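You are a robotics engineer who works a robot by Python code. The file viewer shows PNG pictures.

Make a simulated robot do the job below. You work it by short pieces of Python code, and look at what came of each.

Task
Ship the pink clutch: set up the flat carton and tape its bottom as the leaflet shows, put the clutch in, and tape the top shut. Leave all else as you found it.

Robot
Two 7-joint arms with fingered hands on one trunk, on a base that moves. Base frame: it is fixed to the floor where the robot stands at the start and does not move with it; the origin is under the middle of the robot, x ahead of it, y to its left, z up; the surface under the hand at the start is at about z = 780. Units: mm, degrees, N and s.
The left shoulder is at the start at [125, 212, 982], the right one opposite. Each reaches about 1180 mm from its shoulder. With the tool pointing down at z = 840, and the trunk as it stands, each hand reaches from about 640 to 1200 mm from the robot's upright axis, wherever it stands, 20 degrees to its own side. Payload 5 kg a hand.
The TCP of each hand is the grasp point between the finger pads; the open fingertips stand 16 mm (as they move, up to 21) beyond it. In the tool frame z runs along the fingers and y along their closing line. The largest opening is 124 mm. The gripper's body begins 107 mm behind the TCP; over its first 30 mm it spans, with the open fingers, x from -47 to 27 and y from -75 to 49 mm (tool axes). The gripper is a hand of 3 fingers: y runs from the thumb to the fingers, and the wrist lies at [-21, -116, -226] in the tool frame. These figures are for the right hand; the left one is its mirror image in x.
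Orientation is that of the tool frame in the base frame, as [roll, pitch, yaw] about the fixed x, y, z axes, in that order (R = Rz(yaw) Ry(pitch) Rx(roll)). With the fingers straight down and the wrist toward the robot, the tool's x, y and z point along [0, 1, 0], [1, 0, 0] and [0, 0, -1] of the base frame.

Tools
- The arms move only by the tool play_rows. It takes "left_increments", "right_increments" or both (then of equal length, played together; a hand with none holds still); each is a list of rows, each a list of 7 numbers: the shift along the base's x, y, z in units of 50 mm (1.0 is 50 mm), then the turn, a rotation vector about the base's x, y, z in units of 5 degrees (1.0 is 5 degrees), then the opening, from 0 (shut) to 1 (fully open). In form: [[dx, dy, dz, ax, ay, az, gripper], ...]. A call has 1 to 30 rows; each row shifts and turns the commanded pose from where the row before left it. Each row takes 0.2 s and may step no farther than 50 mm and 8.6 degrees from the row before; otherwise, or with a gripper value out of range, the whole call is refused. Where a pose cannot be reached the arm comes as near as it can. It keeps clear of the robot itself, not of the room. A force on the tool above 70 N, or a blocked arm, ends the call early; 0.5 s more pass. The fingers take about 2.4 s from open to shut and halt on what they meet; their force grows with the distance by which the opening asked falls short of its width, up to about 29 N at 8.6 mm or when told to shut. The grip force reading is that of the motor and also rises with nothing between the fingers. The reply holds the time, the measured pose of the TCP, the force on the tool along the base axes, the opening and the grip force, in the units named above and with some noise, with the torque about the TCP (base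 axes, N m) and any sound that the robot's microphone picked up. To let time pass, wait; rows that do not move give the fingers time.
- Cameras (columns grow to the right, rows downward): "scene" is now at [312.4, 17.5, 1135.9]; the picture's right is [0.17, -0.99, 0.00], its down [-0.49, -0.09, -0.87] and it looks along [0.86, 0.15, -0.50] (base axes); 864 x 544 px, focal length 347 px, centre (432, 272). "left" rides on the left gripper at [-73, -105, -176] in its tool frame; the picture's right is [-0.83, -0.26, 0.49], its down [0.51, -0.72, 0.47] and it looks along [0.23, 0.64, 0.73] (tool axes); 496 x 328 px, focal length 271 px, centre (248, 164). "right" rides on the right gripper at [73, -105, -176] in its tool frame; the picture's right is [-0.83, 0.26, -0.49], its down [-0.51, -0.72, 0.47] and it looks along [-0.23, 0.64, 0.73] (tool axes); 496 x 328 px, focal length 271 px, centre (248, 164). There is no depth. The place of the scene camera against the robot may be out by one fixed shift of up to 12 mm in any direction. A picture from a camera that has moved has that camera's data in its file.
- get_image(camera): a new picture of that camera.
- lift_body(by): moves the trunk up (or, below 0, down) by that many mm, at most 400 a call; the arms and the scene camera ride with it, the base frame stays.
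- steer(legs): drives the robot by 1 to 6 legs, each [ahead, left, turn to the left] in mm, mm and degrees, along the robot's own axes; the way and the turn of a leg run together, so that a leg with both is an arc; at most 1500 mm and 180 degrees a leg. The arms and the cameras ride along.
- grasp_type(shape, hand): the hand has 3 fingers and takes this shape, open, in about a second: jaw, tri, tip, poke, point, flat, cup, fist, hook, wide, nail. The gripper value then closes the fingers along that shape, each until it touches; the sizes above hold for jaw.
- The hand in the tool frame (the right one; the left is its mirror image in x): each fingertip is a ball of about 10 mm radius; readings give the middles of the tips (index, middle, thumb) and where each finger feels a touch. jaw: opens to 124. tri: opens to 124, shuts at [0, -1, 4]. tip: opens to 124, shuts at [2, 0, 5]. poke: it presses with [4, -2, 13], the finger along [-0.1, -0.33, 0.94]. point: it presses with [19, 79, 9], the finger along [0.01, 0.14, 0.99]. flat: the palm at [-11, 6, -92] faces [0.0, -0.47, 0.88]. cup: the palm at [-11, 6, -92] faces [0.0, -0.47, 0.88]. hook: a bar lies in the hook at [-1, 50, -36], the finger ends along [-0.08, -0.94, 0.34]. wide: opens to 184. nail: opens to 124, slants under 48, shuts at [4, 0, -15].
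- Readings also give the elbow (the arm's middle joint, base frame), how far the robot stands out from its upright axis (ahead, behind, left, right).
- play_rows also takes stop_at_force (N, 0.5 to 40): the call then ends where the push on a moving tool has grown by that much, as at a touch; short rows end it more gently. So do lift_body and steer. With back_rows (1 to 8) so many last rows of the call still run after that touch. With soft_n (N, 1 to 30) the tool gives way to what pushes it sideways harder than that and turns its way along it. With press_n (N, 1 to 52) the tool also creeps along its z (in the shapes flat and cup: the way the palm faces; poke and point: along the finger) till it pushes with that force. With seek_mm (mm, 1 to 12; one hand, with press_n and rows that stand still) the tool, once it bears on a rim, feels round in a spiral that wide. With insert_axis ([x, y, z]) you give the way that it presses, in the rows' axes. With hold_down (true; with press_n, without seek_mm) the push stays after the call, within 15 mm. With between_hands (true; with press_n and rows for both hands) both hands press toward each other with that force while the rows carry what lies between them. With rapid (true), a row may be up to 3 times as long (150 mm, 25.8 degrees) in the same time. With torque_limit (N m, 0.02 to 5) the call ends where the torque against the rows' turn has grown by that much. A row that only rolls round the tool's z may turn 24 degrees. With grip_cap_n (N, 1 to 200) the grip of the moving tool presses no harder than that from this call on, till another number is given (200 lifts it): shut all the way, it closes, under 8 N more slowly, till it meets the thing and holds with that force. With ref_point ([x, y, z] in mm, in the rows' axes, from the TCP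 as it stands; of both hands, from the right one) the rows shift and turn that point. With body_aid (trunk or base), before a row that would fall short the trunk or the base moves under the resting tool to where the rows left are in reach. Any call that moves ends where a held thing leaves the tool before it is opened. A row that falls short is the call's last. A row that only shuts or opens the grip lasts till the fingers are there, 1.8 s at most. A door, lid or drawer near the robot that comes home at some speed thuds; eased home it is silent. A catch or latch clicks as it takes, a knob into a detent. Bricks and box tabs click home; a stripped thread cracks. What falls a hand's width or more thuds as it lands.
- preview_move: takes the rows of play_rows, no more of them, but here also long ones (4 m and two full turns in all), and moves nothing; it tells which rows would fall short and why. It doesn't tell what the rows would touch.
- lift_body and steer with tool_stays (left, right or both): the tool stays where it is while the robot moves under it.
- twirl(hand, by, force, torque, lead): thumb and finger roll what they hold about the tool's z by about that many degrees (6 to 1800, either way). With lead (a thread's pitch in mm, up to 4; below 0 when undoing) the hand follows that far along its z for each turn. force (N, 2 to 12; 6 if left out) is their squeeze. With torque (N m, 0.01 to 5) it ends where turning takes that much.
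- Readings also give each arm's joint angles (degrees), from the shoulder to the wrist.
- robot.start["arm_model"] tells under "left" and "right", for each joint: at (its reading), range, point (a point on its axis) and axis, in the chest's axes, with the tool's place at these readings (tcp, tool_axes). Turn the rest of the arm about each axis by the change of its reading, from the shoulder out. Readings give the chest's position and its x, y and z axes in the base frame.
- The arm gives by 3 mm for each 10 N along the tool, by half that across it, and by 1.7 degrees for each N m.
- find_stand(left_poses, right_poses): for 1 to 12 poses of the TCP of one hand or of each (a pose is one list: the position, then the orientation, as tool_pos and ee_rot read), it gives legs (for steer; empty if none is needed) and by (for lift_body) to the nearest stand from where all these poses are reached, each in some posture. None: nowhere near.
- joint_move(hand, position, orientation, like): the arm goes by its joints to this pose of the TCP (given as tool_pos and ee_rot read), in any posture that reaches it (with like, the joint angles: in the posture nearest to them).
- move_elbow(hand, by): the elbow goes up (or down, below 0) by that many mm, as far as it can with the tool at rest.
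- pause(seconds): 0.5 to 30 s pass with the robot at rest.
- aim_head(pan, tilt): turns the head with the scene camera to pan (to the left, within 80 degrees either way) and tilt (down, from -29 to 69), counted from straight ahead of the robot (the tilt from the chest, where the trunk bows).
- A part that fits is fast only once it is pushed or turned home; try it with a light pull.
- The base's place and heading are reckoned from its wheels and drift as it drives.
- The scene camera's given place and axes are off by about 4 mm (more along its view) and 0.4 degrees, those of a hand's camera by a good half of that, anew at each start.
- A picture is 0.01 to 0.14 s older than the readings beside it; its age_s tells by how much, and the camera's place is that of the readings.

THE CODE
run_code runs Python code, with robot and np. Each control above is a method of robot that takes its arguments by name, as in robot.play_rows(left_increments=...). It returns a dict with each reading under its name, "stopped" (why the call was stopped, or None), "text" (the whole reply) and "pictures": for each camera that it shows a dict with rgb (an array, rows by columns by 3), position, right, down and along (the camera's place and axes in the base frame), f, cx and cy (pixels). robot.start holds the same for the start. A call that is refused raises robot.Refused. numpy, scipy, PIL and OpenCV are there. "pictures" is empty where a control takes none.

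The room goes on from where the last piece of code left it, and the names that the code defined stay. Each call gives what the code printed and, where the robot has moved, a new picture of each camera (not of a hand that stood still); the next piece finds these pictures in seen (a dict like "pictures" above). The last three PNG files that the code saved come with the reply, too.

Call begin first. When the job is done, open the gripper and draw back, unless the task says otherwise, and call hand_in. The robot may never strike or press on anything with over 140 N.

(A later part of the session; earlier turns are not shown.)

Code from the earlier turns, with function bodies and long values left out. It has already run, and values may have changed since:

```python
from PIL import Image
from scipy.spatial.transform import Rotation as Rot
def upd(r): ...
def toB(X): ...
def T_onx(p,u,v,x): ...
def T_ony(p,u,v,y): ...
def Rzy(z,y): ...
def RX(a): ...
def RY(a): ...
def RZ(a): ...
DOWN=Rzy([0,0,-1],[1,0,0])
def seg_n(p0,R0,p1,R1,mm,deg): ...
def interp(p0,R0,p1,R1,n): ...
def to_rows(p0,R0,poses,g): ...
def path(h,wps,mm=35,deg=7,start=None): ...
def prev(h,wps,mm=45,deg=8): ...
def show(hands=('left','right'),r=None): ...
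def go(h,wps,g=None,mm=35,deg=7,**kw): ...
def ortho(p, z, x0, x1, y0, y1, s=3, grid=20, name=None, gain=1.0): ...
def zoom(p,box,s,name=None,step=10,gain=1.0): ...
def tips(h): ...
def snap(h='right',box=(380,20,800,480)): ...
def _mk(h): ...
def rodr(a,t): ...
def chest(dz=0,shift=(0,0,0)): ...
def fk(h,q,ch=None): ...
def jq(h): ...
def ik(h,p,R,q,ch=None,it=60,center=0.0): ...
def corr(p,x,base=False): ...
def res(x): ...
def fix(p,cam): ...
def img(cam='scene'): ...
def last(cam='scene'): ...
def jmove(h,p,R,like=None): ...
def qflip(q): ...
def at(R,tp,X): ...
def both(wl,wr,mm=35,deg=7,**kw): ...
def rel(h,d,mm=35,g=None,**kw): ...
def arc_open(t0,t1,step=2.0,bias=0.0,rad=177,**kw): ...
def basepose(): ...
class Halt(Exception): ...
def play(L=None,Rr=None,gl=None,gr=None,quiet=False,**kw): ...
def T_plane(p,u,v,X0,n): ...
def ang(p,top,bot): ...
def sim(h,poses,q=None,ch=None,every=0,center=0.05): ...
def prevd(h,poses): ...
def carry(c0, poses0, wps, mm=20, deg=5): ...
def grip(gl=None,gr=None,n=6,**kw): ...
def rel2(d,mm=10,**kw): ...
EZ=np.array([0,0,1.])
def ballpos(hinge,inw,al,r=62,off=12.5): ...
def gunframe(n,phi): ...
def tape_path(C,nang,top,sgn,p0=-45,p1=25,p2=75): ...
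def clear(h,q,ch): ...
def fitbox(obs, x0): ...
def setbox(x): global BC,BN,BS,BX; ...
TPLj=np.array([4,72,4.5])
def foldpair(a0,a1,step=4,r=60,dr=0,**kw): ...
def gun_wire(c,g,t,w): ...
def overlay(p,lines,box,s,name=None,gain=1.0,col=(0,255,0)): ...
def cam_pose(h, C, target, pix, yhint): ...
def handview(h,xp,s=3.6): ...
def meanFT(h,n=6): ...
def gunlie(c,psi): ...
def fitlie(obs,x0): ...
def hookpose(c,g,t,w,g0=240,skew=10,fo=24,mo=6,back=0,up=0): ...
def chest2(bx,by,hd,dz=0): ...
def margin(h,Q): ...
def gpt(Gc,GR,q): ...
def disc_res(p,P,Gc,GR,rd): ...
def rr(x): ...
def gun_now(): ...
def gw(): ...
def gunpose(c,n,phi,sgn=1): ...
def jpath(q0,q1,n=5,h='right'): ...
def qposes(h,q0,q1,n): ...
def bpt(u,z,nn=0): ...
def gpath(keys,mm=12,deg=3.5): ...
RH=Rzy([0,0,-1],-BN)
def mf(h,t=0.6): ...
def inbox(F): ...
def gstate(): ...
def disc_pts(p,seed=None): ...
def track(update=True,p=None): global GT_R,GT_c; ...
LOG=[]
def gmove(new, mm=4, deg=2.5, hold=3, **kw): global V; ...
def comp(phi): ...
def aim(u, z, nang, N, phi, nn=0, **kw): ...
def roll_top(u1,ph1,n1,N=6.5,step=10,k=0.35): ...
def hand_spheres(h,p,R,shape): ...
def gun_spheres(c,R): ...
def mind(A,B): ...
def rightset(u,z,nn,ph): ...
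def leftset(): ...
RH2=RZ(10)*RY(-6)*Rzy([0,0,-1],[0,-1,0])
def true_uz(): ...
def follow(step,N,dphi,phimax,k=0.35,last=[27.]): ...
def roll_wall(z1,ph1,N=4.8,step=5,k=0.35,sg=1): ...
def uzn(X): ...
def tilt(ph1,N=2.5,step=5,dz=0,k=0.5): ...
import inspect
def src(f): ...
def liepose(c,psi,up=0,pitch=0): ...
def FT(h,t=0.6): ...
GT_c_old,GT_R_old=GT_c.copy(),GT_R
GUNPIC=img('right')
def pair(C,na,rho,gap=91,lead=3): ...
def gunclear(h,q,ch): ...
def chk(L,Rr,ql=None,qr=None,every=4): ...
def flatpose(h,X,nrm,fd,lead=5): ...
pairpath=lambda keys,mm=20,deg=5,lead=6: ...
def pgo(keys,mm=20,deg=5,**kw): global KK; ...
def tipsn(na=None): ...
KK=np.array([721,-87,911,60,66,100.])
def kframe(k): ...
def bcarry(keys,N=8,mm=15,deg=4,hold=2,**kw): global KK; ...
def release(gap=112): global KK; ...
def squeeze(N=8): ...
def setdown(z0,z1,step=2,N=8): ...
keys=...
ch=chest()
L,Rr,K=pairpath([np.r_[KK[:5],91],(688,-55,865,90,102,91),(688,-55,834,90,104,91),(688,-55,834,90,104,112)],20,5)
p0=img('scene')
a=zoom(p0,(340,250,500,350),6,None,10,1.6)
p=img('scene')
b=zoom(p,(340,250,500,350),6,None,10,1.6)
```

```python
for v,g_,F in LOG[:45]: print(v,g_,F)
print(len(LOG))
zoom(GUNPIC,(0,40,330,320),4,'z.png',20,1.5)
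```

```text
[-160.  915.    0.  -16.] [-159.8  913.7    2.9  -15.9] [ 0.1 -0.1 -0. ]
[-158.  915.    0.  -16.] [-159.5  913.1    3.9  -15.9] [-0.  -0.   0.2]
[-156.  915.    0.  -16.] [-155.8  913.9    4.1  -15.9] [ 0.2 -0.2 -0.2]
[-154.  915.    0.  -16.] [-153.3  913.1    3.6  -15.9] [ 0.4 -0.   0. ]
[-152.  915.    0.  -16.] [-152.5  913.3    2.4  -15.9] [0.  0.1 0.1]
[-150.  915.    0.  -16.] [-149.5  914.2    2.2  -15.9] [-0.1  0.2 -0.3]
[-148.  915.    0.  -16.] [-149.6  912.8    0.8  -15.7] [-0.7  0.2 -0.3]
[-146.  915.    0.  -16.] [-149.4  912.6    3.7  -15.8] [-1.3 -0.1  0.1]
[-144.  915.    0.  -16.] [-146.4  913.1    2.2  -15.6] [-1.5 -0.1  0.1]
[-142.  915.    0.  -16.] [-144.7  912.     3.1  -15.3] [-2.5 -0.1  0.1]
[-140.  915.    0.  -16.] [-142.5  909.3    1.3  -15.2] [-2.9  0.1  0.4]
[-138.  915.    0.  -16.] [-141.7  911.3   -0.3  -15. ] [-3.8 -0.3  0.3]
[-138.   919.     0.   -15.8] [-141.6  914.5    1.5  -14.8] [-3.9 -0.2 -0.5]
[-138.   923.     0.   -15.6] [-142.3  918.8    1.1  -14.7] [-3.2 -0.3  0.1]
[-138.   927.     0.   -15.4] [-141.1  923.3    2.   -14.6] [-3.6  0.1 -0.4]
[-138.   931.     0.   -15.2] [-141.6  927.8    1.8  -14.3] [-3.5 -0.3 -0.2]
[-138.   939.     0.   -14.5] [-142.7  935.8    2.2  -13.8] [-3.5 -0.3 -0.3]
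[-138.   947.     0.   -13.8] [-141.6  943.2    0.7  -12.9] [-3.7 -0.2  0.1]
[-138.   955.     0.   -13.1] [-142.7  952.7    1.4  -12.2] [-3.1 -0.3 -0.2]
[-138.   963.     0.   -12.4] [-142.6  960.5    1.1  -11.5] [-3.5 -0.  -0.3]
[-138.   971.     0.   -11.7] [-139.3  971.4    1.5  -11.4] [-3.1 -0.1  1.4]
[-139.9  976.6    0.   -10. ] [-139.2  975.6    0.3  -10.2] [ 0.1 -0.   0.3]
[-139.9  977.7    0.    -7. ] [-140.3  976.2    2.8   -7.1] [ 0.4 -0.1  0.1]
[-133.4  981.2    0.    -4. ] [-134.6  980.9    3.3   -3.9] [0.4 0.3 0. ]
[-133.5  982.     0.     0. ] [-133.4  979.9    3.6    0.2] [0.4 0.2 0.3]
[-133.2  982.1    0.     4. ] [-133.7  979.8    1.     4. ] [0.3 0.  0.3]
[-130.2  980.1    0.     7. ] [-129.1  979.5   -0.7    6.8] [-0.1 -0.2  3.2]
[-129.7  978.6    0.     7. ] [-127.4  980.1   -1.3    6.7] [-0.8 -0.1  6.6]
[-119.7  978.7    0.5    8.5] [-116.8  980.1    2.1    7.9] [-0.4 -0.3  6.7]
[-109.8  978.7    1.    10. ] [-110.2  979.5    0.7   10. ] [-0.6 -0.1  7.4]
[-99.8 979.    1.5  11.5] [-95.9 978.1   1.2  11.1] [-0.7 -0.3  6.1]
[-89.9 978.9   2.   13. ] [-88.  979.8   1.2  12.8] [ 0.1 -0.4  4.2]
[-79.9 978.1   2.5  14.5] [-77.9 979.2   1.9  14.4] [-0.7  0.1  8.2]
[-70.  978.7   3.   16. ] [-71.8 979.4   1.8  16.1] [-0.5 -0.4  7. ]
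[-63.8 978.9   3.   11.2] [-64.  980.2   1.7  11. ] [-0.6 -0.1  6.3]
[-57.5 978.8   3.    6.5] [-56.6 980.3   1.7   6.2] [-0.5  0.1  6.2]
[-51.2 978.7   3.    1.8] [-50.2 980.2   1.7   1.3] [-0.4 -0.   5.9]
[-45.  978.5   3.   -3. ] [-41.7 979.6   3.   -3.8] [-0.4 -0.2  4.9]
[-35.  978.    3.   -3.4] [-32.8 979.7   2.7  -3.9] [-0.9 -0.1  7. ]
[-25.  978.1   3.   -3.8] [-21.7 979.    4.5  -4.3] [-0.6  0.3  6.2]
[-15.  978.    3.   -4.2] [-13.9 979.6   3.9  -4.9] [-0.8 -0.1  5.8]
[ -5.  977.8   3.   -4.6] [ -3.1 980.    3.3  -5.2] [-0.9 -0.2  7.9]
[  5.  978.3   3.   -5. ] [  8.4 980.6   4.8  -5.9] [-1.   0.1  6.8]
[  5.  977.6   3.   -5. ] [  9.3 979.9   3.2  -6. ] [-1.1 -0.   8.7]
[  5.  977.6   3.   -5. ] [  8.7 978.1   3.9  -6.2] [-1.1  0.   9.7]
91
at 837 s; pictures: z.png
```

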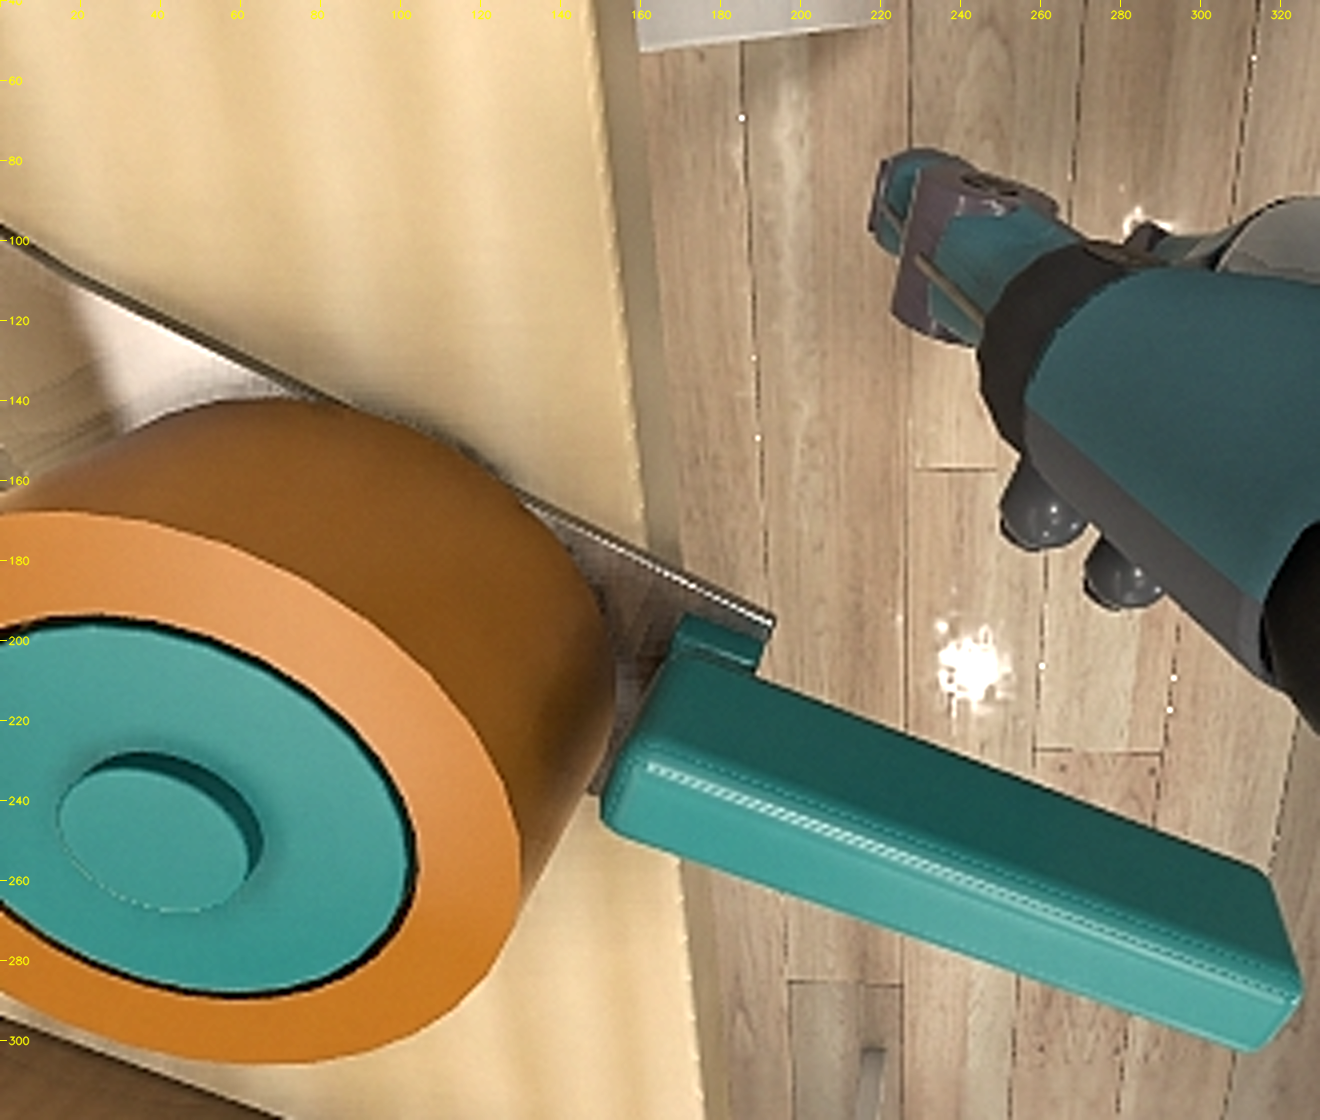

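```python
bcarry([(690,-45,925,90,85),(694,-5,952,90,55)],N=9,mm=10,deg=3)
bcarry([(696,18,947,90,20),(696,18,920,90,14)],N=9,mm=10,deg=3)
setdown(916,905);show()
```

```text
t 841.4 stopped: None
  L [ 630.8   20.5 1036.3] z [0.2, -0.92, -0.35] y [0.54, 0.4, -0.74] F [-0.1  8.9 -1. ] T [0.67, 0.07, 0.55] gap 119.3 gf 0.1 flat J [97, 49, -51, 116, 72, -71, 138] elb [ 267.  517. 1018.]
  R [ 632.   -30.8 1035.4] z [0.2, 0.92, -0.35] y [0.54, -0.4, -0.74] F [-0.  -9.1 -0.9] T [-0.64, 0.01, -0.57] gap 0.0 gf 0.1 flat J [85, 29, -33, 115, -123, 90, -46] elb [ 311. -464.  896.]
   > left_mean force: [2.59, 8.18, -0.58]
   > left_touch: [[-16.4, 115.0, -23.1], [15.0, 128.0, -16.8], -]
   > right_mean force: [-2.31, -8.23, -0.81]
   > right_touch: [[16.4, 115.6, -22.8], [-14.6, 127.9, -17.5], -]
left [99.4, 101.0, 104.5] [[-16.4, 115.0, -23.1], [15.0, 128.0, -16.8], None]
right [-99.8, -100.3, -105.3] [[16.4, 115.6, -22.8], [-14.6, 127.9, -17.5], None]
mid [693.7  -4.9 953.1]
t 845.1 stopped: None
  L [593.3  43.8 944.8] z [0.39, -0.91, -0.13] y [0.89, 0.41, -0.2] F [ 0.5  8.9 -0.4] T [0.14, 0.04, 0.94] gap 0.0 gf 0.1 flat J [63, 55, -43, 128, 15, -37, 142] elb [129. 546. 899.]
  R [591.1  -7.1 942.9] z [0.38, 0.92, -0.13] y [0.89, -0.4, -0.22] F [  0.3 -10.4  -1.5] T [-0.15, 0.08, -0.95] gap 0.0 gf 0.0 flat J [58, 31, -36, 127, -166, 51, -56] elb [ 160. -480.  772.]
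   > left_mean force: [3.04, 9.08, -0.51]
   > left_touch: [[-16.9, 115.9, -23.6], [14.6, 128.2, -16.9], -]
   > right_mean force: [-2.66, -9.31, -0.75]
   > right_touch: [[17.7, 116.4, -24.0], [-15.0, 126.9, -17.1], -]
left [101.0, 102.5, 105.1] [[-16.9, 115.9, -23.6], [14.6, 128.2, -16.9], None]
right [-100.5, -99.4, -104.8] [[17.7, 116.4, -24.0], [-15.0, 126.9, -17.1], None]
mid [693.4  18.9 922.2]
916.0 -1.48 [693.7  19.2 917.4]
914.0 -1.29 [695.6  18.8 915.3]
912.0 -1.4 [693.6  17.5 913.3]
910.0 -0.18 [693.9  17.9 911.7]
908.0 1.98 [693.8  17.6 912.1]
t 852.8 stopped: None
  L [592.1  44.  932.9] z [0.38, -0.91, -0.13] y [0.89, 0.4, -0.2] F [0.5 6.9 1.1] T [0.22, -0.12, 0.77] gap 119.0 gf 0.1 flat J [62, 54, -42, 127, 14, -36, 141] elb [125. 545. 892.]
  R [592.9  -8.6 934.1] z [0.38, 0.92, -0.13] y [0.89, -0.4, -0.21] F [-0.6 -9.5  1.5] T [-0.27, -0.07, -0.87] gap 118.8 gf 0.2 flat J [55, 29, -34, 126, -166, 50, -60] elb [ 139. -464.  755.]
   > left_mean force: [1.99, 7.22, 0.86]
   > left_touch: [[-16.4, 116.2, -23.6], [15.0, 128.2, -17.0], -]
   > right_mean force: [-2.38, -7.22, 1.12]
   > right_touch: [[16.5, 115.7, -24.5], [-14.5, 127.8, -16.8], -]
at 853 s; pictures: scene, right, left
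```

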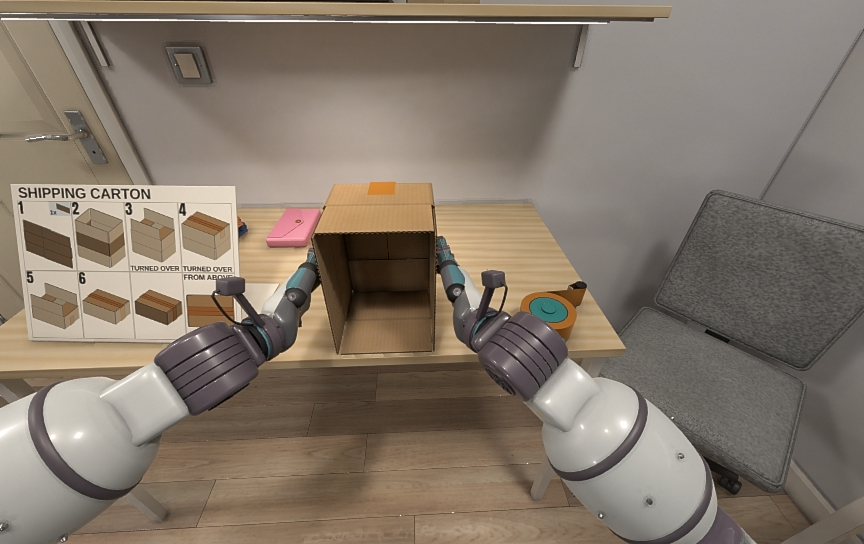

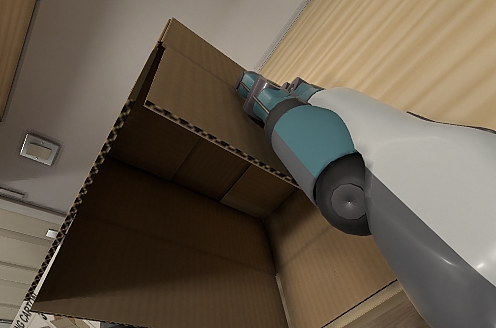

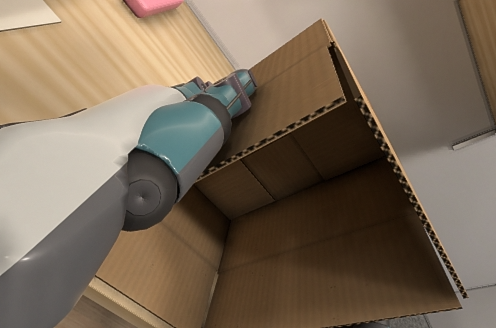

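```python
KK[2]=912;release(116)
GT_c,GT_R=GT_c_old.copy(),GT_R_old
def tapesim(cx,cy,na,top,ph0=-52,seed=(91,62,-40,119,62,-43,-56),verbose=False,ch=None):
    n=RZ(na).apply([1,0,0]);s=np.cross(EZ,n);C=np.array([cx,cy,0.]);ch=ch or chest()
    keys=[(0,top+10,0),(-130,top+10,-15),(-145,top,ph0+8),(-146,top-58,ph0),(-175,top-58,ph0),(-146,top-58,ph0),(-145,top,ph0+8),(-130,top+10,-15),(0,top+10,0),(110,top+10,28),(133,top+10,58),(145,top-58,82),(145,top-58,41)]
    ps=[]
    for a,b in zip(keys[:-1],keys[1:]):
        for f in np.linspace(0,1,5)[1:]:
            u,z,ph=np.array(a)*(1-f)+np.array(b)*f;ps.append(gunpose(C+s*u+EZ*z,n,ph))
    q=ik('right',*gunpose(C+EZ*(top+10),n,0),np.array(seed,float),ch,it=80,center=0.05)[0]
    Q,w=sim('right',ps,q=q,ch=ch);cl=[clear('right',q,ch) for q in Q];i=int(np.argmin([c[0] for c in cl]))
    print((cx,cy,na,top),'err %.0f'%w,'min',Q.min(0).round().astype(int).tolist(),'max',Q.max(0).round().astype(int).tolist(),'|J6|min %.0f'%np.abs(Q[:,5]).min(),'clear %.0f %s'%cl[i])
    if verbose:
        for j in range(3,len(Q),4): print('   ',keys[j//4+1],Q[j].round().astype(int).tolist(),'wr',fk('right',Q[j],ch)[3][5].round(),'tcp',ps[j][0].round(),'cl %.0f %s'%cl[j])
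for top in(973.5,884.5):
    for cx,cy,na in((720,-87,60),(700,-87,60),(700,-60,45),(700,-40,30),(690,-20,15)):
        tapesim(cx,cy,na,top)
tapesim(720,-87,60,973.5,verbose=True)
```

```text
(720, -87, 60, 973.5) err 132 min [88, 11, -93, 13, -58, -74, -100] max [126, 35, -38, 138, 93, -50, -40] |J6|min 50 clear -26 shelf
(700, -87, 60, 973.5) err 502 min [108, -23, -96, 2, 57, -83, -172] max [156, 33, -24, 92, 129, -53, -57] |J6|min 53 clear -27 shelf
(700, -60, 45, 973.5) err 16 min [93, 6, -101, 13, -49, -95, -82] max [117, 32, -32, 124, 83, -56, -31] |J6|min 56 clear 33 shelf
(700, -40, 30, 973.5) err 0 min [96, -8, -103, 60, -40, -103, -53] max [122, 36, -33, 108, 67, -56, -20] |J6|min 56 clear 117 shelf
(690, -20, 15, 973.5) err 0 min [85, -22, -104, 65, -32, -108, -49] max [127, 44, -30, 104, 49, -59, -5] |J6|min 59 clear 123 leaf2
(720, -87, 60, 884.5) err 523 min [102, -23, -95, 2, 55, -77, -172] max [145, 33, -20, 91, 126, -46, -58] |J6|min 46 clear -34 shelf
(700, -87, 60, 884.5) err 524 min [101, -23, -90, 2, 54, -80, -172] max [146, 35, -20, 94, 127, -46, -56] |J6|min 46 clear -32 shelf
(700, -60, 45, 884.5) err 22 min [82, 8, -99, 13, -61, -89, -87] max [112, 33, -32, 123, 87, -50, -31] |J6|min 50 clear 98 shelf
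(700, -40, 30, 884.5) err 0 min [85, -7, -100, 59, -53, -100, -53] max [109, 36, -33, 110, 69, -50, -20] |J6|min 50 clear 139 table
(690, -20, 15, 884.5) err 0 min [76, -22, -99, 57, -47, -107, -48] max [113, 42, -26, 106, 45, -54, -7] |J6|min 54 clear 80 table
(720, -87, 60, 973.5) err 132 min [88, 11, -93, 13, -58, -74, -100] max [126, 35, -38, 138, 93, -50, -40] |J6|min 50 clear -26 shelf
    (-130, 983.5, -15) [115, 23, -44, 55, 77, -54, -81] wr [ 790. -316. 1298.] tcp [ 978. -204. 1168.] cl 42 shelf
    (-145, 973.5, -44) [121, 12, -39, 17, 89, -66, -91] wr [ 868. -367. 1211.] tcp [1052. -247. 1061.] cl 21 shelf
    (-146, 915.5, -52) [116, 13, -38, 17, 91, -68, -89] wr [ 869. -373. 1129.] tcp [1061. -252.  971.] cl 101 shelf
    (-175, 915.5, -52) [116, 13, -39, 17, 92, -68, -89] wr [ 869. -377. 1122.] tcp [1086. -267.  971.] cl 107 shelf
    (-146, 915.5, -52) [116, 13, -39, 17, 93, -67, -89] wr [ 869. -374. 1125.] tcp [1061. -252.  971.] cl 105 shelf
    (-145, 973.5, -44) [121, 13, -41, 17, 92, -66, -90] wr [ 868. -369. 1208.] tcp [1052. -247. 1061.] cl 24 shelf
    (-130, 983.5, -15) [116, 24, -46, 55, 79, -53, -81] wr [ 790. -316. 1298.] tcp [ 978. -204. 1168.] cl 42 shelf
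    (0, 983.5, 0) [110, 35, -51, 96, 54, -52, -51] wr [ 606. -209. 1299.] tcp [ 819. -113. 1201.] cl 226 shelf
    (110, 983.5, 28) [107, 32, -58, 128, 18, -67, -40] wr [ 386.  -82. 1245.] tcp [ 626.   -1. 1222.] cl 264 table
    (133, 983.5, 58) [102, 26, -75, 138, -18, -74, -51] wr [ 274.  -18. 1119.] tcp [ 504.   69. 1182.] cl 215 table
    (145, 915.5, 82) [88, 26, -93, 132, -58, -64, -57] wr [237.   3. 922.] tcp [ 434.  110. 1044.] cl 196 table
    (145, 915.5, 41) [94, 26, -64, 136, -7, -71, -48] wr [ 309.  -38. 1129.] tcp [ 549.   43. 1144.] cl 197 table
at 855 s; pictures: scene, right, left
```

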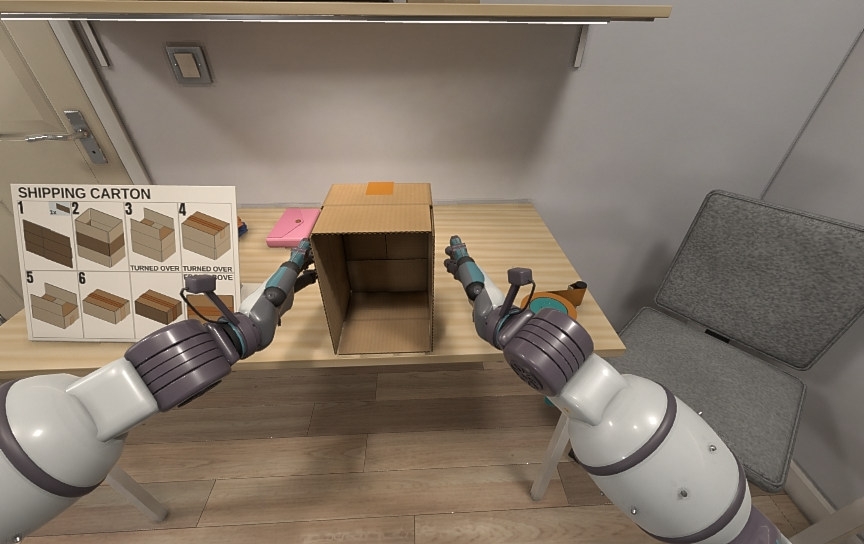

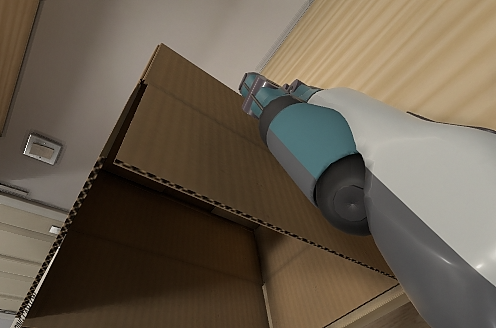

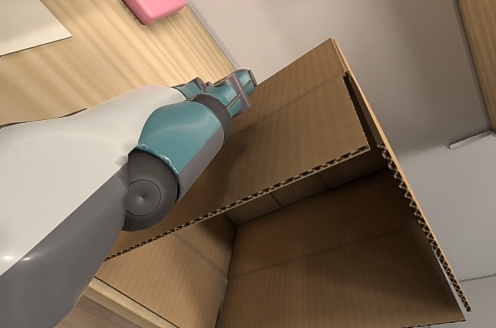

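```python
print(RH.as_matrix().round(2).T,RH2.as_matrix().round(2).T);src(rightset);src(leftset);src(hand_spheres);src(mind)
for top in(973.5,884.5):
  for bx,cx,cy,na in((-129,690,-70,38),(-129,700,-70,35),(-90,700,-70,40),(-70,700,-70,45),(-50,700,-70,45),(-50,700,-70,50),(-90,700,-100,40),(-70,700,-100,45)):
    print(bx,end=' ');tapesim(cx,cy,na,top,ch=chest2(bx,-39,0))
```

```text
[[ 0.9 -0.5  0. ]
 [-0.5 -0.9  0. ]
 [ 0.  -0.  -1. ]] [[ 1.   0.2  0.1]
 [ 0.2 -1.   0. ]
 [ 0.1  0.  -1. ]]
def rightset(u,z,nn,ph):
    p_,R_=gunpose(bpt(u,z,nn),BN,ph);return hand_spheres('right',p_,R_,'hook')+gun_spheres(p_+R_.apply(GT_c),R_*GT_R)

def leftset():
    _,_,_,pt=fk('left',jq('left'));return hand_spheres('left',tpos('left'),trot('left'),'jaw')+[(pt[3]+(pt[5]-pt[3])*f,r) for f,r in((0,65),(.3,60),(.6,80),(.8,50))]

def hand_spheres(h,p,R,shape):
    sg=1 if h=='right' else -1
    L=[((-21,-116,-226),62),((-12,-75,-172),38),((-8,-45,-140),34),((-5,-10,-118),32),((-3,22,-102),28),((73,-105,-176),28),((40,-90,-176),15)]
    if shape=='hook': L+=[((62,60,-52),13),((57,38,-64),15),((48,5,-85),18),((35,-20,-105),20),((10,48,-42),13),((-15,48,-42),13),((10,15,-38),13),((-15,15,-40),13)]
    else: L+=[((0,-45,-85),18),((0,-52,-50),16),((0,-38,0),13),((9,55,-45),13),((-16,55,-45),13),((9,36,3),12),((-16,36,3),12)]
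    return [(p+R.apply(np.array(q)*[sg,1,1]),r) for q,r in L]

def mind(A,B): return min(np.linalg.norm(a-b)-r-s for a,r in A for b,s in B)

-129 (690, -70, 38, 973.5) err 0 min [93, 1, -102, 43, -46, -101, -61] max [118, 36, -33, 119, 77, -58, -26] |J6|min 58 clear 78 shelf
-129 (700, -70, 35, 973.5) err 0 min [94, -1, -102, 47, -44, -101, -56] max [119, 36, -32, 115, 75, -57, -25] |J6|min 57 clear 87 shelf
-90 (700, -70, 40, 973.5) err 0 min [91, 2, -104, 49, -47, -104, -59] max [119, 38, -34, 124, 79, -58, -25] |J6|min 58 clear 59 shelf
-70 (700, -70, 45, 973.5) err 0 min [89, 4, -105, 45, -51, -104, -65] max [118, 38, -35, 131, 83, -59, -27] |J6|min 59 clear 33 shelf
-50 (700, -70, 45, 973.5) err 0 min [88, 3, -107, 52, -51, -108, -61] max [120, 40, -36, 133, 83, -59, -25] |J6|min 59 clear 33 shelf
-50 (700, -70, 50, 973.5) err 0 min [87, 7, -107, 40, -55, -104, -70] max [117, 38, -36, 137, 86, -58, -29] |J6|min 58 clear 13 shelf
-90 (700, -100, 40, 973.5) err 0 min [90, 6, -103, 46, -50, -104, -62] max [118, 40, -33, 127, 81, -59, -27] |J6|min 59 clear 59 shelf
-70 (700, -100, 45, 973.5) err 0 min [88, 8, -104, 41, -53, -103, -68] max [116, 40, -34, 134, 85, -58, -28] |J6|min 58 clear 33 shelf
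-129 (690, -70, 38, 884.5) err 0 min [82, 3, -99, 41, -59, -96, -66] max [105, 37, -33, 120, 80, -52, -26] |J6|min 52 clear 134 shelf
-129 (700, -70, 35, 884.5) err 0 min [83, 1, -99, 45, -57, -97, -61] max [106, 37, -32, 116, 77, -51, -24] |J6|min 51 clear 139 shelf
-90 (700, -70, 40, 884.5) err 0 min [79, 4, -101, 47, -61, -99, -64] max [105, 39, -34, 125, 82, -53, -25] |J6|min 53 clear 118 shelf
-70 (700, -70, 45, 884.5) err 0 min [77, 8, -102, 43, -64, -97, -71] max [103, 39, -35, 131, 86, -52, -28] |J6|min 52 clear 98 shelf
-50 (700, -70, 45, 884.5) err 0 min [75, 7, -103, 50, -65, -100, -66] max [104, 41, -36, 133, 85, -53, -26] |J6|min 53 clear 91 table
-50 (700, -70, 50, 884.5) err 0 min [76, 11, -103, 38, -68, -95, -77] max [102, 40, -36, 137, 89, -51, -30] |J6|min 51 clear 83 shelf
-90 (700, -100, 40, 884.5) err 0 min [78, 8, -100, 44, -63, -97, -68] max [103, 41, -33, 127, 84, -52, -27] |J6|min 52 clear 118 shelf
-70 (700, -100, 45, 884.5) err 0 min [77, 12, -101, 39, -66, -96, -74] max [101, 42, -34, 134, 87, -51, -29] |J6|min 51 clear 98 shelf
at 855 s; pictures: none, as the robot has not moved
```

```python
def leftset_q(q,ch):
    p_,R_,_,pt=fk('left',q,ch);return hand_spheres('left',p_,Rot.from_matrix(R_),'jaw')+[(pt[3]+(pt[5]-pt[3])*f,r) for f,r in((0,65),(.3,60),(.6,80),(.8,55))]
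def mindv(A,B):
    a=np.array([x[0] for x in A]);ra=np.array([x[1] for x in A]);b=np.array([x[0] for x in B]);rb=np.array([x[1] for x in B])
    return (np.linalg.norm(a[:,None]-b[None],axis=2)-ra[:,None]-rb[None]).min()
def holdsearch(cx,cy,na,top,ch):
    setbox([cx,cy,na])
    sw2=sum([rightset(u,z,0,ph) for u,z,ph in((110,top+10,28),(120,top+10,43),(133,top+10,58),(143,top-20,70),(145,top-58,82),(145,top-58,60),(145,top-58,41))],[])
    res=[]
    for yaw in(-40,-25,-10,5,20):
        for tl in(0,-12):
            for u,nn in((-5,57),(-50,57),(-90,50),(-50,20)):
                R=RZ(yaw)*RY(tl)*Rzy(DOWN,[0,-1,0]);P=at(R,TPLj,bpt(u,top+10,nn))
                q,e1,e2,_=ik('left',P[0],R,[127,60,-70,94,116,-82,-44],ch,it=50,center=0.05)
                if max(e1,e2)>1: continue
                c=clear('left',q,ch);d=mindv(leftset_q(q,ch),sw2);res.append((min(c[0],d),yaw,tl,u,nn,round(c[0]),c[1],round(d),q.round().astype(int).tolist()))
    res.sort(key=lambda x:-x[0]);print((cx,cy,na,top))
    for x in res[:3]: print('  ph2',x[1:])
    sw1=sum([rightset(u,z,0,ph) for u,z,ph in((-146,top-58,-52),(-130,top+10,-15),(-60,top+10,-10),(0,top+10,-8))],[])
    res=[]
    for dy in(0,15,30):
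        R=RZ(dy)*Rzy(DOWN,-BN);q,e1,e2,_=ik('left',bpt(88,top+16,0),R,[127,60,-70,94,116,-82,-44],ch,it=50,center=0.05)
        c=clear('left',q,ch);print('  ph1',dy,round(max(e1,e2)),round(c[0]),c[1],round(mindv(leftset_q(q,ch),sw1)),q.round().astype(int).tolist())
for top in(973.5,884.5):
    holdsearch(715,-60,35,top,chest())
    holdsearch(715,-90,42,top,chest2(-90,-39,0))
```

```text
Traceback (most recent call last):
  File "code172", line 25, in <module>
    holdsearch(715,-60,35,top,chest())
    ~~~~~~~~~~^^^^^^^^^^^^^^^^^^^^^^^^
  File "code172", line 13, in holdsearch
    R=RZ(yaw)*RY(tl)*Rzy(DOWN,[0,-1,0]);P=at(R,TPLj,bpt(u,top+10,nn))
                     ~~~^^^^^^^^^^^^^^^
  File "code7", line 3, in Rzy
    z=np.array(z,float);z/=np.linalg.norm(z);y=np.array(y,float);y-=z*(y@z);y/=np.linalg.norm(y)
ValueError: setting an array element with a sequence.
at 855 s; pictures: none, as the robot has not moved
```

```python
DN=np.array([0,0,-1.])
s_=inspect.getsource(holdsearch).replace('Rzy(DOWN','Rzy(DN');exec(s_)
for top in(973.5,884.5):
    holdsearch(715,-60,35,top,chest())
    holdsearch(715,-90,42,top,chest2(-90,-39,0))
```

```text
(715, -60, 35, 973.5)
  ph2 (-10, 0, -5, 57, 49, 'shelf', -37, [121, 22, -73, 52, 113, -89, -69])
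  ph2 (-25, -12, -5, 57, 49, 'shelf', -39, [120, 22, -71, 51, 112, -89, -88])
  ph2 (5, 0, -5, 57, 73, 'leaf', -49, [119, 29, -73, 66, 109, -78, -50])
  ph1 0 0 82 shelf 49 [122, 22, -78, 62, 121, -107, -96]
  ph1 15 0 96 shelf 39 [121, 25, -75, 67, 120, -99, -82]
  ph1 30 0 94 leaf 30 [119, 29, -73, 73, 117, -90, -68]
(715, -90, 42, 973.5)
  ph2 (-25, -12, -5, 57, 52, 'shelf', 20, [118, 26, -71, 64, 113, -85, -81])
  ph2 (-10, 0, -5, 57, 52, 'shelf', 19, [120, 26, -73, 64, 113, -85, -62])
  ph2 (-10, -12, -5, 57, 66, 'leaf', 6, [118, 32, -72, 76, 107, -75, -62])
  ph1 0 0 95 shelf 49 [120, 25, -76, 75, 121, -99, -82]
  ph1 15 0 100 leaf 39 [119, 28, -74, 80, 119, -90, -69]
  ph1 30 0 97 leaf 30 [118, 32, -73, 85, 115, -82, -54]
(715, -60, 35, 884.5)
  ph2 (-25, -12, -5, 57, 16, 'leaf', -39, [114, 23, -72, 52, 111, -84, -92])
  ph2 (5, 0, -5, 57, 24, 'leaf', -39, [114, 30, -74, 67, 107, -73, -53])
  ph2 (-10, 0, -5, 57, 18, 'leaf', -39, [115, 23, -74, 52, 111, -84, -72])
  ph1 0 0 74 leaf 49 [117, 22, -80, 63, 118, -102, -99]
  ph1 15 0 58 leaf 39 [115, 26, -77, 68, 117, -94, -86]
  ph1 30 0 53 leaf 30 [114, 30, -75, 74, 114, -85, -72]
(715, -90, 42, 884.5)
  ph2 (-10, 0, -5, 57, 15, 'leaf', 16, [114, 27, -74, 65, 111, -80, -65])
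  ph2 (-25, -12, -5, 57, 13, 'leaf', 17, [113, 26, -72, 64, 111, -80, -84])
  ph2 (-10, -12, -5, 57, 18, 'leaf', 9, [112, 32, -74, 76, 105, -70, -65])
  ph1 0 0 74 leaf 49 [115, 25, -78, 75, 118, -94, -86]
  ph1 15 0 61 leaf 39 [113, 29, -76, 80, 115, -86, -72]
  ph1 30 0 59 leaf 30 [113, 33, -76, 86, 111, -77, -58]
at 855 s; pictures: none, as the robot has not moved
```

```python
def holdsearch2(bx,by,cx,cy,na,top):
    ch=chest2(bx,by,0);setbox([cx,cy,na])
    sw2=sum([rightset(u,z,0,ph) for u,z,ph in((110,top+10,28),(120,top+10,43),(133,top+10,58),(143,top-20,70),(145,top-58,78),(145,top-58,60),(145,top-58,41))],[])
    res=[]
    for yaw in(-25,-10,5):
        for tl in(0,-15):
            for u,nn in((20,60),(-20,60)):
              for sd in([115,40,-70,94,116,-82,-60],[150,40,-115,94,130,-70,-60]):
                R=RZ(yaw)*RY(tl)*Rzy(DN,[0,-1,0]);P=at(R,TPLj,bpt(u,top+10,nn))
                q,e1,e2,pt=ik('left',P[0],R,sd,ch,it=30,center=0)
                if max(e1,e2)>1: continue
                c=clear('left',q,ch);d=mindv(leftset_q(q,ch),sw2);res.append((min(c[0],d),yaw,tl,u,nn,round(c[0]),c[1],round(d),q.round().astype(int).tolist(),pt[3].round().tolist()))
    res.sort(key=lambda x:-x[0]);print(bx,by,end=' ');tapesim(cx,cy,na,top,ch=ch)
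    for x in res[:2]: print('    ph2',x[1:])
for top in(973.5,884.5):
    for cfg in((-90,-39,715,-130,42),(-70,-39,715,-130,45),(-70,-39,715,-160,42),(-50,-39,715,-150,47)):
        holdsearch2(*cfg,top)
```

```text
-90 -39 (715, -130, 42, 973.5) err 0 min [90, 12, -100, 27, -52, -98, -76] max [114, 40, -32, 130, 84, -57, -31] |J6|min 57 clear 36 shelf
    ph2 (-25, 0, 20, 60, 31, 'shelf', 32, [135, 19, -105, 54, 143, -83, -85], [452.0, 298.0, 1226.0])
    ph2 (-10, 0, 20, 60, 63, 'shelf', 27, [119, 26, -73, 67, 112, -83, -59], [440.0, 354.0, 1123.0])
-70 -39 (715, -130, 45, 973.5) err 0 min [89, 13, -102, 29, -54, -99, -77] max [113, 41, -33, 135, 86, -57, -31] |J6|min 57 clear 23 shelf
    ph2 (-10, 0, -20, 60, 44, 'shelf', 47, [120, 24, -73, 65, 112, -83, -58], [468.0, 332.0, 1125.0])
    ph2 (-10, 0, -20, 60, 44, 'shelf', 45, [137, 24, -107, 65, 141, -69, -69], [458.0, 332.0, 1242.0])
-70 -39 (715, -160, 42, 973.5) err 0 min [88, 15, -101, 33, -54, -100, -74] max [113, 44, -32, 135, 86, -57, -31] |J6|min 57 clear 36 shelf
    ph2 (-25, -15, -20, 60, 52, 'shelf', 39, [118, 22, -70, 67, 109, -80, -77], [472.0, 318.0, 1111.0])
    ph2 (-10, 0, -20, 60, 43, 'shelf', 37, [120, 21, -74, 64, 111, -82, -57], [476.0, 309.0, 1127.0])
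-50 -39 (715, -150, 47, 973.5) err 0 min [87, 17, -102, 30, -58, -99, -79] max [112, 44, -33, 141, 88, -56, -32] |J6|min 56 clear 15 shelf
    ph2 (-10, 0, -20, 60, 45, 'shelf', 56, [119, 24, -73, 70, 112, -81, -55], [486.0, 338.0, 1122.0])
    ph2 (-25, -15, -20, 60, 54, 'shelf', 45, [117, 25, -70, 73, 109, -79, -74], [482.0, 346.0, 1106.0])
-90 -39 (715, -130, 42, 884.5) err 0 min [79, 14, -97, 23, -65, -92, -83] max [107, 42, -32, 130, 87, -51, -31] |J6|min 51 clear 100 shelf
    ph2 (-25, 0, 20, 60, 71, 'leaf', 38, [129, 20, -107, 55, 141, -78, -88], [457.0, 301.0, 1182.0])
    ph2 (-10, 0, -20, 60, 75, 'leaf', 29, [131, 21, -108, 60, 139, -66, -74], [453.0, 312.0, 1190.0])
-70 -39 (715, -130, 45, 884.5) err 0 min [77, 16, -98, 25, -67, -91, -84] max [107, 43, -32, 135, 89, -50, -32] |J6|min 50 clear 90 shelf
    ph2 (-10, 0, -20, 60, 69, 'leaf', 52, [132, 24, -108, 66, 139, -64, -72], [465.0, 333.0, 1197.0])
    ph2 (-25, 0, -20, 60, 91, 'leaf', 46, [129, 17, -106, 52, 141, -78, -88], [483.0, 276.0, 1179.0])
-70 -39 (715, -160, 42, 884.5) err 0 min [77, 18, -97, 30, -67, -93, -81] max [104, 46, -32, 135, 89, -50, -31] |J6|min 50 clear 100 shelf
    ph2 (-10, 0, -20, 60, 91, 'leaf', 42, [131, 21, -108, 65, 139, -63, -70], [473.0, 310.0, 1196.0])
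    ph2 (-25, -15, -20, 60, 78, 'leaf', 40, [129, 23, -104, 67, 135, -61, -89], [469.0, 326.0, 1180.0])
-50 -39 (715, -150, 47, 884.5) err 0 min [75, 20, -98, 26, -70, -91, -86] max [106, 46, -33, 140, 91, -49, -33] |J6|min 49 clear 84 shelf
    ph2 (-25, 0, -20, 60, 98, 'leaf', 66, [130, 18, -106, 58, 140, -75, -85], [500.0, 286.0, 1185.0])
    ph2 (-25, 0, -20, 60, 60, 'leaf', 67, [115, 18, -75, 58, 112, -87, -76], [498.0, 288.0, 1085.0])
at 855 s; pictures: none, as the robot has not moved
```

```python
pgo([(698,18,914,90,60,118),(692,18,912,90,103,116)],quiet=True)
r=upd(robot.move_elbow(hand='right',by=90));show(['right'])
squeeze(8)
```

```text
t 861.8 stopped: None
  R [ 711.8  -33.  1014.5] z [-0.12, 0.93, -0.36] y [-0.2, -0.38, -0.91] F [ 0.1  0.2 -0.7] T [0.01, -0.01, 0.0] gap 118.8 gf 0.0 flat J [120, 30, -75, 72, -66, 90, -44] elb [ 390. -458. 1124.]
t 867.6 stopped: None
  L [ 710.    44.8 1018.6] z [-0.12, -0.91, -0.39] y [-0.19, 0.4, -0.9] F [ 0.9 10.5 -0.3] T [1.1, -0.07, -0.14] gap 0.0 gf 0.0 flat J [111, 33, -58, 73, 104, -102, 134] elb [ 369.  406. 1069.]
  R [ 709.9  -11.6 1016.6] z [-0.12, 0.91, -0.39] y [-0.19, -0.41, -0.89] F [ -0.7 -11.2  -1.5] T [-1.0, 0.07, 0.16] gap 119.1 gf 0.1 flat J [120, 27, -75, 72, -67, 90, -42] elb [ 397. -441. 1128.]
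   > left_mean force: [2.25, 6.12, 0.36]
   > left_touch: [[-17.2, 114.5, -21.3], [14.9, 126.7, -15.9], -]
   > right_mean force: [-2.18, -6.13, -0.63]
   > right_touch: [[16.7, 114.1, -22.1], [-14.8, 127.5, -14.7], -]
left [99.5, 101.0, 105.8] [[-17.2, 114.5, -21.3], [14.9, 126.7, -15.9], None]
right [-103.5, -102.5, -108.6] [[16.7, 114.1, -22.1], [-14.8, 127.5, -14.7], None]
at 868 s; pictures: scene, right, left
```

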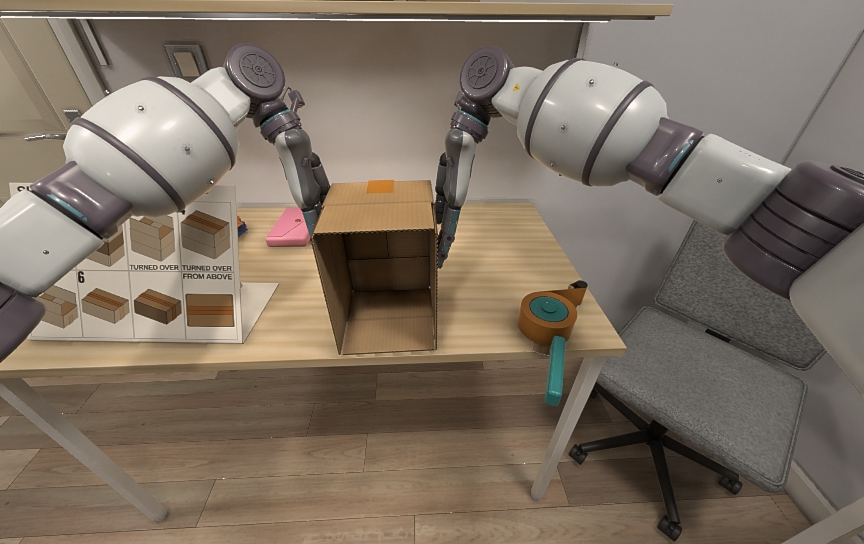

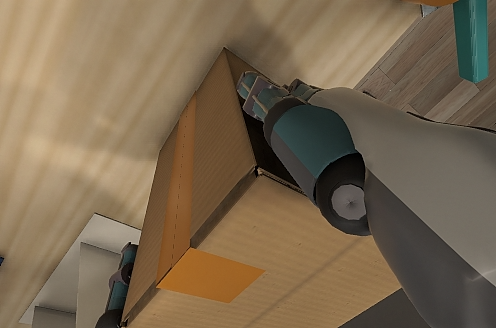

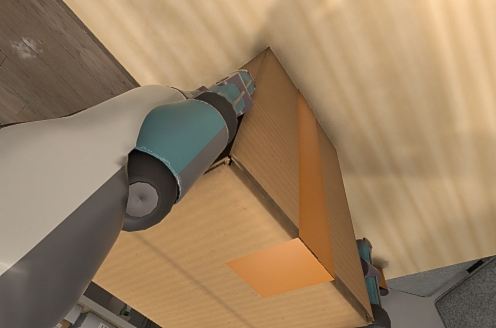

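```python
bcarry([(694,18,958,90,99),(698,20,985,90,79),(702,22,995,90,57)],N=9,mm=10,deg=3)
bcarry([(704,24,988,90,35),(704,25,968,90,17),(704,25,930,90,13)],N=9,mm=10,deg=3)
setdown(922,908);show()
```

```text
t 872.5 stopped: None
  L [ 639.9   46.6 1081.6] z [0.19, -0.92, -0.35] y [0.51, 0.4, -0.76] F [-0.6  9.4 -1.1] T [0.73, 0.08, 0.58] gap 0.0 gf 0.0 flat J [102, 50, -50, 113, 78, -75, 136] elb [ 273.  519. 1044.]
  R [ 641.3   -5.1 1080.6] z [0.19, 0.91, -0.36] y [0.51, -0.4, -0.76] F [-0.1 -8.7 -1.1] T [-0.7, 0.05, -0.57] gap 0.1 gf 0.0 flat J [121, 43, -74, 112, -103, 64, -30] elb [ 332. -552. 1133.]
   > left_mean force: [2.81, 8.24, -0.17]
   > left_touch: [[-17.2, 115.9, -23.2], [14.2, 127.0, -16.1], -]
   > right_mean force: [-2.68, -8.74, -0.79]
   > right_touch: [[16.8, 115.9, -23.5], [-14.8, 128.4, -17.5], -]
left [99.4, 98.6, 103.7] [[-17.2, 115.9, -23.2], [14.2, 127.0, -16.1], None]
right [-102.3, -103.8, -105.9] [[16.8, 115.9, -23.5], [-14.8, 128.4, -17.5], None]
mid [700.4  20.  997.2]
t 877.1 stopped: None
  L [598.9  50.1 950.7] z [0.39, -0.91, -0.12] y [0.9, 0.4, -0.19] F [-0.8  8.4  0.9] T [-0.02, -0.05, 0.87] gap 0.0 gf 0.1 flat J [63, 55, -42, 127, 16, -36, 140] elb [129. 548. 899.]
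  R [599.8  -1.8 949.1] z [0.38, 0.92, -0.13] y [0.9, -0.4, -0.19] F [ 0.6 -9.3 -2.2] T [-0.03, 0.17, -0.9] gap 0.1 gf 0.1 flat J [58, 29, -35, 126, -166, 51, -59] elb [ 157. -461.  766.]
   > left_mean force: [2.49, 9.47, -0.34]
   > left_touch: [[-18.3, 118.4, -26.1], [15.1, 129.7, -21.1], [-52.3, 64.5, -49.3]]
   > right_mean force: [-2.35, -9.22, -0.8]
   > right_touch: [[17.2, 113.5, -20.7], [-15.7, 124.9, -14.5], -]
left [102.4, 105.5, 103.8] [[-18.3, 118.4, -26.1], [15.1, 129.7, -21.1], [-52.3, 64.5, -49.3]]
right [-99.7, -98.0, -105.4] [[17.2, 113.5, -20.7], [-15.7, 124.9, -14.5], None]
mid [700.2  27.6 929.8]
922.0 -1.13 [701.8  23.9 921.9]
920.0 -1.22 [700.5  24.  920.6]
918.0 -1.42 [701.   24.4 919.9]
916.0 -1.3 [701.9  26.7 915.5]
914.0 -1.03 [701.   23.6 913.8]
912.0 -0.1 [701.5  26.7 911.3]
910.0 2.32 [701.4  23.5 911.9]
t 887.6 stopped: None
  L [599.2  49.8 930.4] z [0.38, -0.92, -0.13] y [0.9, 0.4, -0.19] F [0.9 7.8 0.1] T [0.21, -0.15, 0.77] gap 119.0 gf 0.0 flat J [61, 54, -41, 126, 14, -33, 139] elb [120. 545. 889.]
  R [599.3  -2.2 931.5] z [0.38, 0.92, -0.13] y [0.9, -0.4, -0.18] F [-0.  -7.7  1. ] T [-0.18, -0.16, -0.8] gap 119.0 gf 0.1 flat J [53, 24, -30, 125, -166, 49, -67] elb [ 134. -432.  735.]
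   > left_mean force: [2.19, 6.44, 1.4]
   > left_touch: [[-16.7, 115.9, -22.6], [15.3, 127.7, -16.7], -]
   > right_mean force: [-2.27, -6.26, 0.92]
   > right_touch: [[15.7, 115.8, -24.3], [-15.5, 127.5, -17.2], -]
at 888 s; pictures: scene, right, left
```

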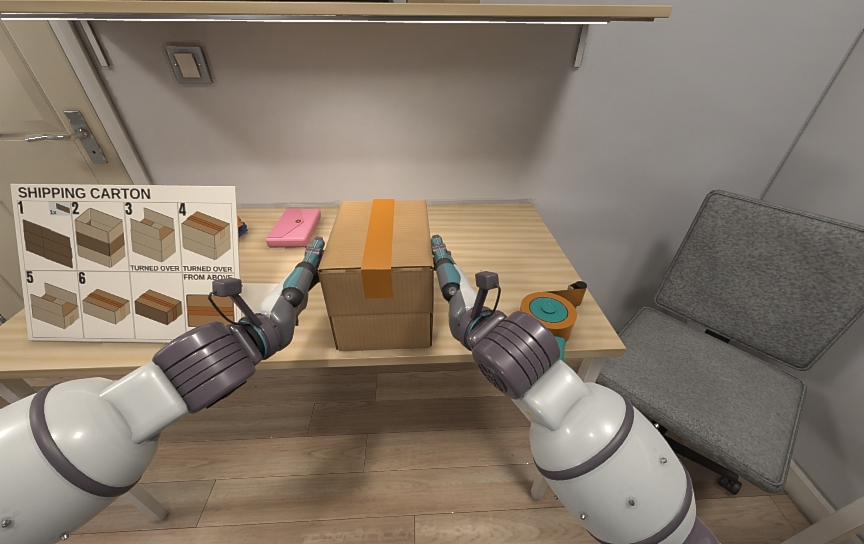

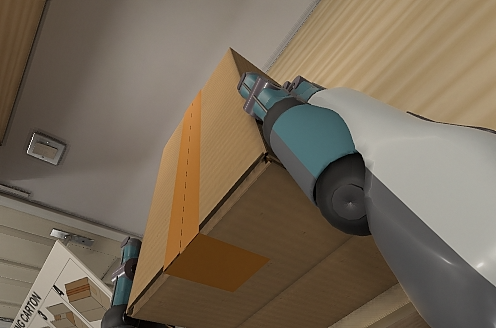

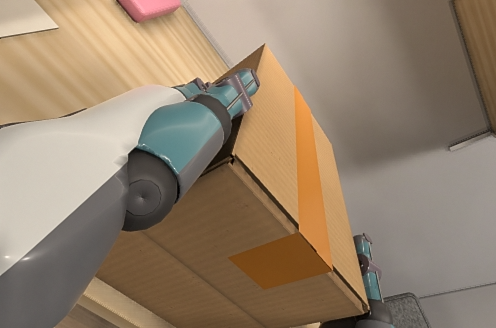

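```python
KK[:3]=[702,25,912];release(114)
for rho in(55,66):
    L,Rr,K=pairpath([(702,25,911,90,rho,91),(702,25,928,90,rho,91),(708,-125,928,44,rho,91),(708,-125,911,44,rho,91),(708,-125,911,44,rho,112),(690,-110,1040,50,rho,125)],25,6);chk(L,Rr,[126,54,-90,106,95,-56,132],[130,41,-96,106,-92,52,-33],every=3)
```

```text
left worst 0.0
   0 [117, 59, -80, 114, 81, -52, 135] wr [ 515.  220. 1161.] clear 152 leaf gun 359
   3 [114, 52, -75, 103, 98, -55, 108] wr [ 584.  210. 1161.] clear 106 leaf gun 311
   6 [112, 42, -71, 89, 108, -66, 85] wr [ 663.  179. 1161.] clear 82 leaf gun 261
   9 [110, 33, -68, 78, 111, -74, 72] wr [ 719.  145. 1144.] clear 52 leaf gun 223
   12 [112, 34, -64, 77, 110, -77, 74] wr [ 721.  168. 1187.] clear 64 leaf gun 263
   15 [115, 36, -62, 80, 110, -79, 80] wr [ 701.  181. 1251.] clear 106 leaf gun 302
   16 [116, 36, -61, 81, 110, -80, 82] wr [ 694.  185. 1273.] clear 121 leaf gun 317
right worst 0.0
   0 [123, 45, -87, 114, -108, 51, -28] wr [ 516. -170. 1161.] clear 277 shelf gun 186
   3 [121, 47, -85, 121, -123, 63, -4] wr [ 468. -162. 1161.] clear 312 shelf gun 138
   6 [121, 45, -85, 124, -131, 76, 14] wr [ 442. -143. 1161.] clear 324 table gun 100
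   9 [121, 43, -87, 124, -135, 84, 26] wr [ 438. -126. 1144.] clear 314 table gun 69
   12 [125, 47, -86, 128, -129, 84, 23] wr [ 415. -149. 1187.] clear 357 table gun 90
   15 [130, 48, -82, 128, -121, 85, 19] wr [ 403. -161. 1251.] clear 364 shelf gun 145
   16 [132, 49, -81, 128, -119, 85, 17] wr [ 400. -166. 1273.] clear 367 shelf gun 164
left worst 0.0
   0 [120, 55, -80, 106, 94, -60, 132] wr [ 563.  220. 1192.] clear 136 leaf gun 359
   3 [117, 47, -76, 95, 104, -67, 109] wr [ 630.  196. 1192.] clear 114 leaf gun 311
   6 [116, 36, -72, 81, 110, -77, 90] wr [ 703.  152. 1192.] clear 83 leaf gun 262
   9 [115, 27, -71, 70, 111, -84, 76] wr [ 752.  110. 1175.] clear 64 leaf gun 223
   12 [117, 28, -68, 68, 111, -87, 78] wr [ 755.  135. 1218.] clear 78 leaf gun 264
   15 [121, 30, -66, 71, 112, -89, 84] wr [ 737.  150. 1283.] clear 87 shelf gun 303
   16 [122, 31, -66, 71, 112, -90, 86] wr [ 731.  155. 1304.] clear 92 shelf gun 318
right worst 0.0
   0 [125, 42, -86, 106, -92, 57, -34] wr [ 563. -170. 1192.] clear 223 shelf gun 187
   3 [124, 46, -85, 114, -106, 62, -10] wr [ 514. -176. 1192.] clear 261 shelf gun 138
   6 [124, 47, -84, 119, -116, 71, 11] wr [ 482. -170. 1192.] clear 292 shelf gun 101
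   9 [123, 46, -85, 120, -122, 77, 23] wr [ 471. -161. 1175.] clear 312 shelf gun 70
   12 [125, 50, -82, 123, -117, 79, 20] wr [ 449. -182. 1218.] clear 322 shelf gun 91
   15 [130, 50, -78, 123, -109, 81, 15] wr [ 440. -193. 1283.] clear 325 shelf gun 146
   16 [131, 50, -77, 122, -107, 82, 14] wr [ 437. -196. 1304.] clear 327 shelf gun 165
at 890 s; pictures: scene, right, left
```

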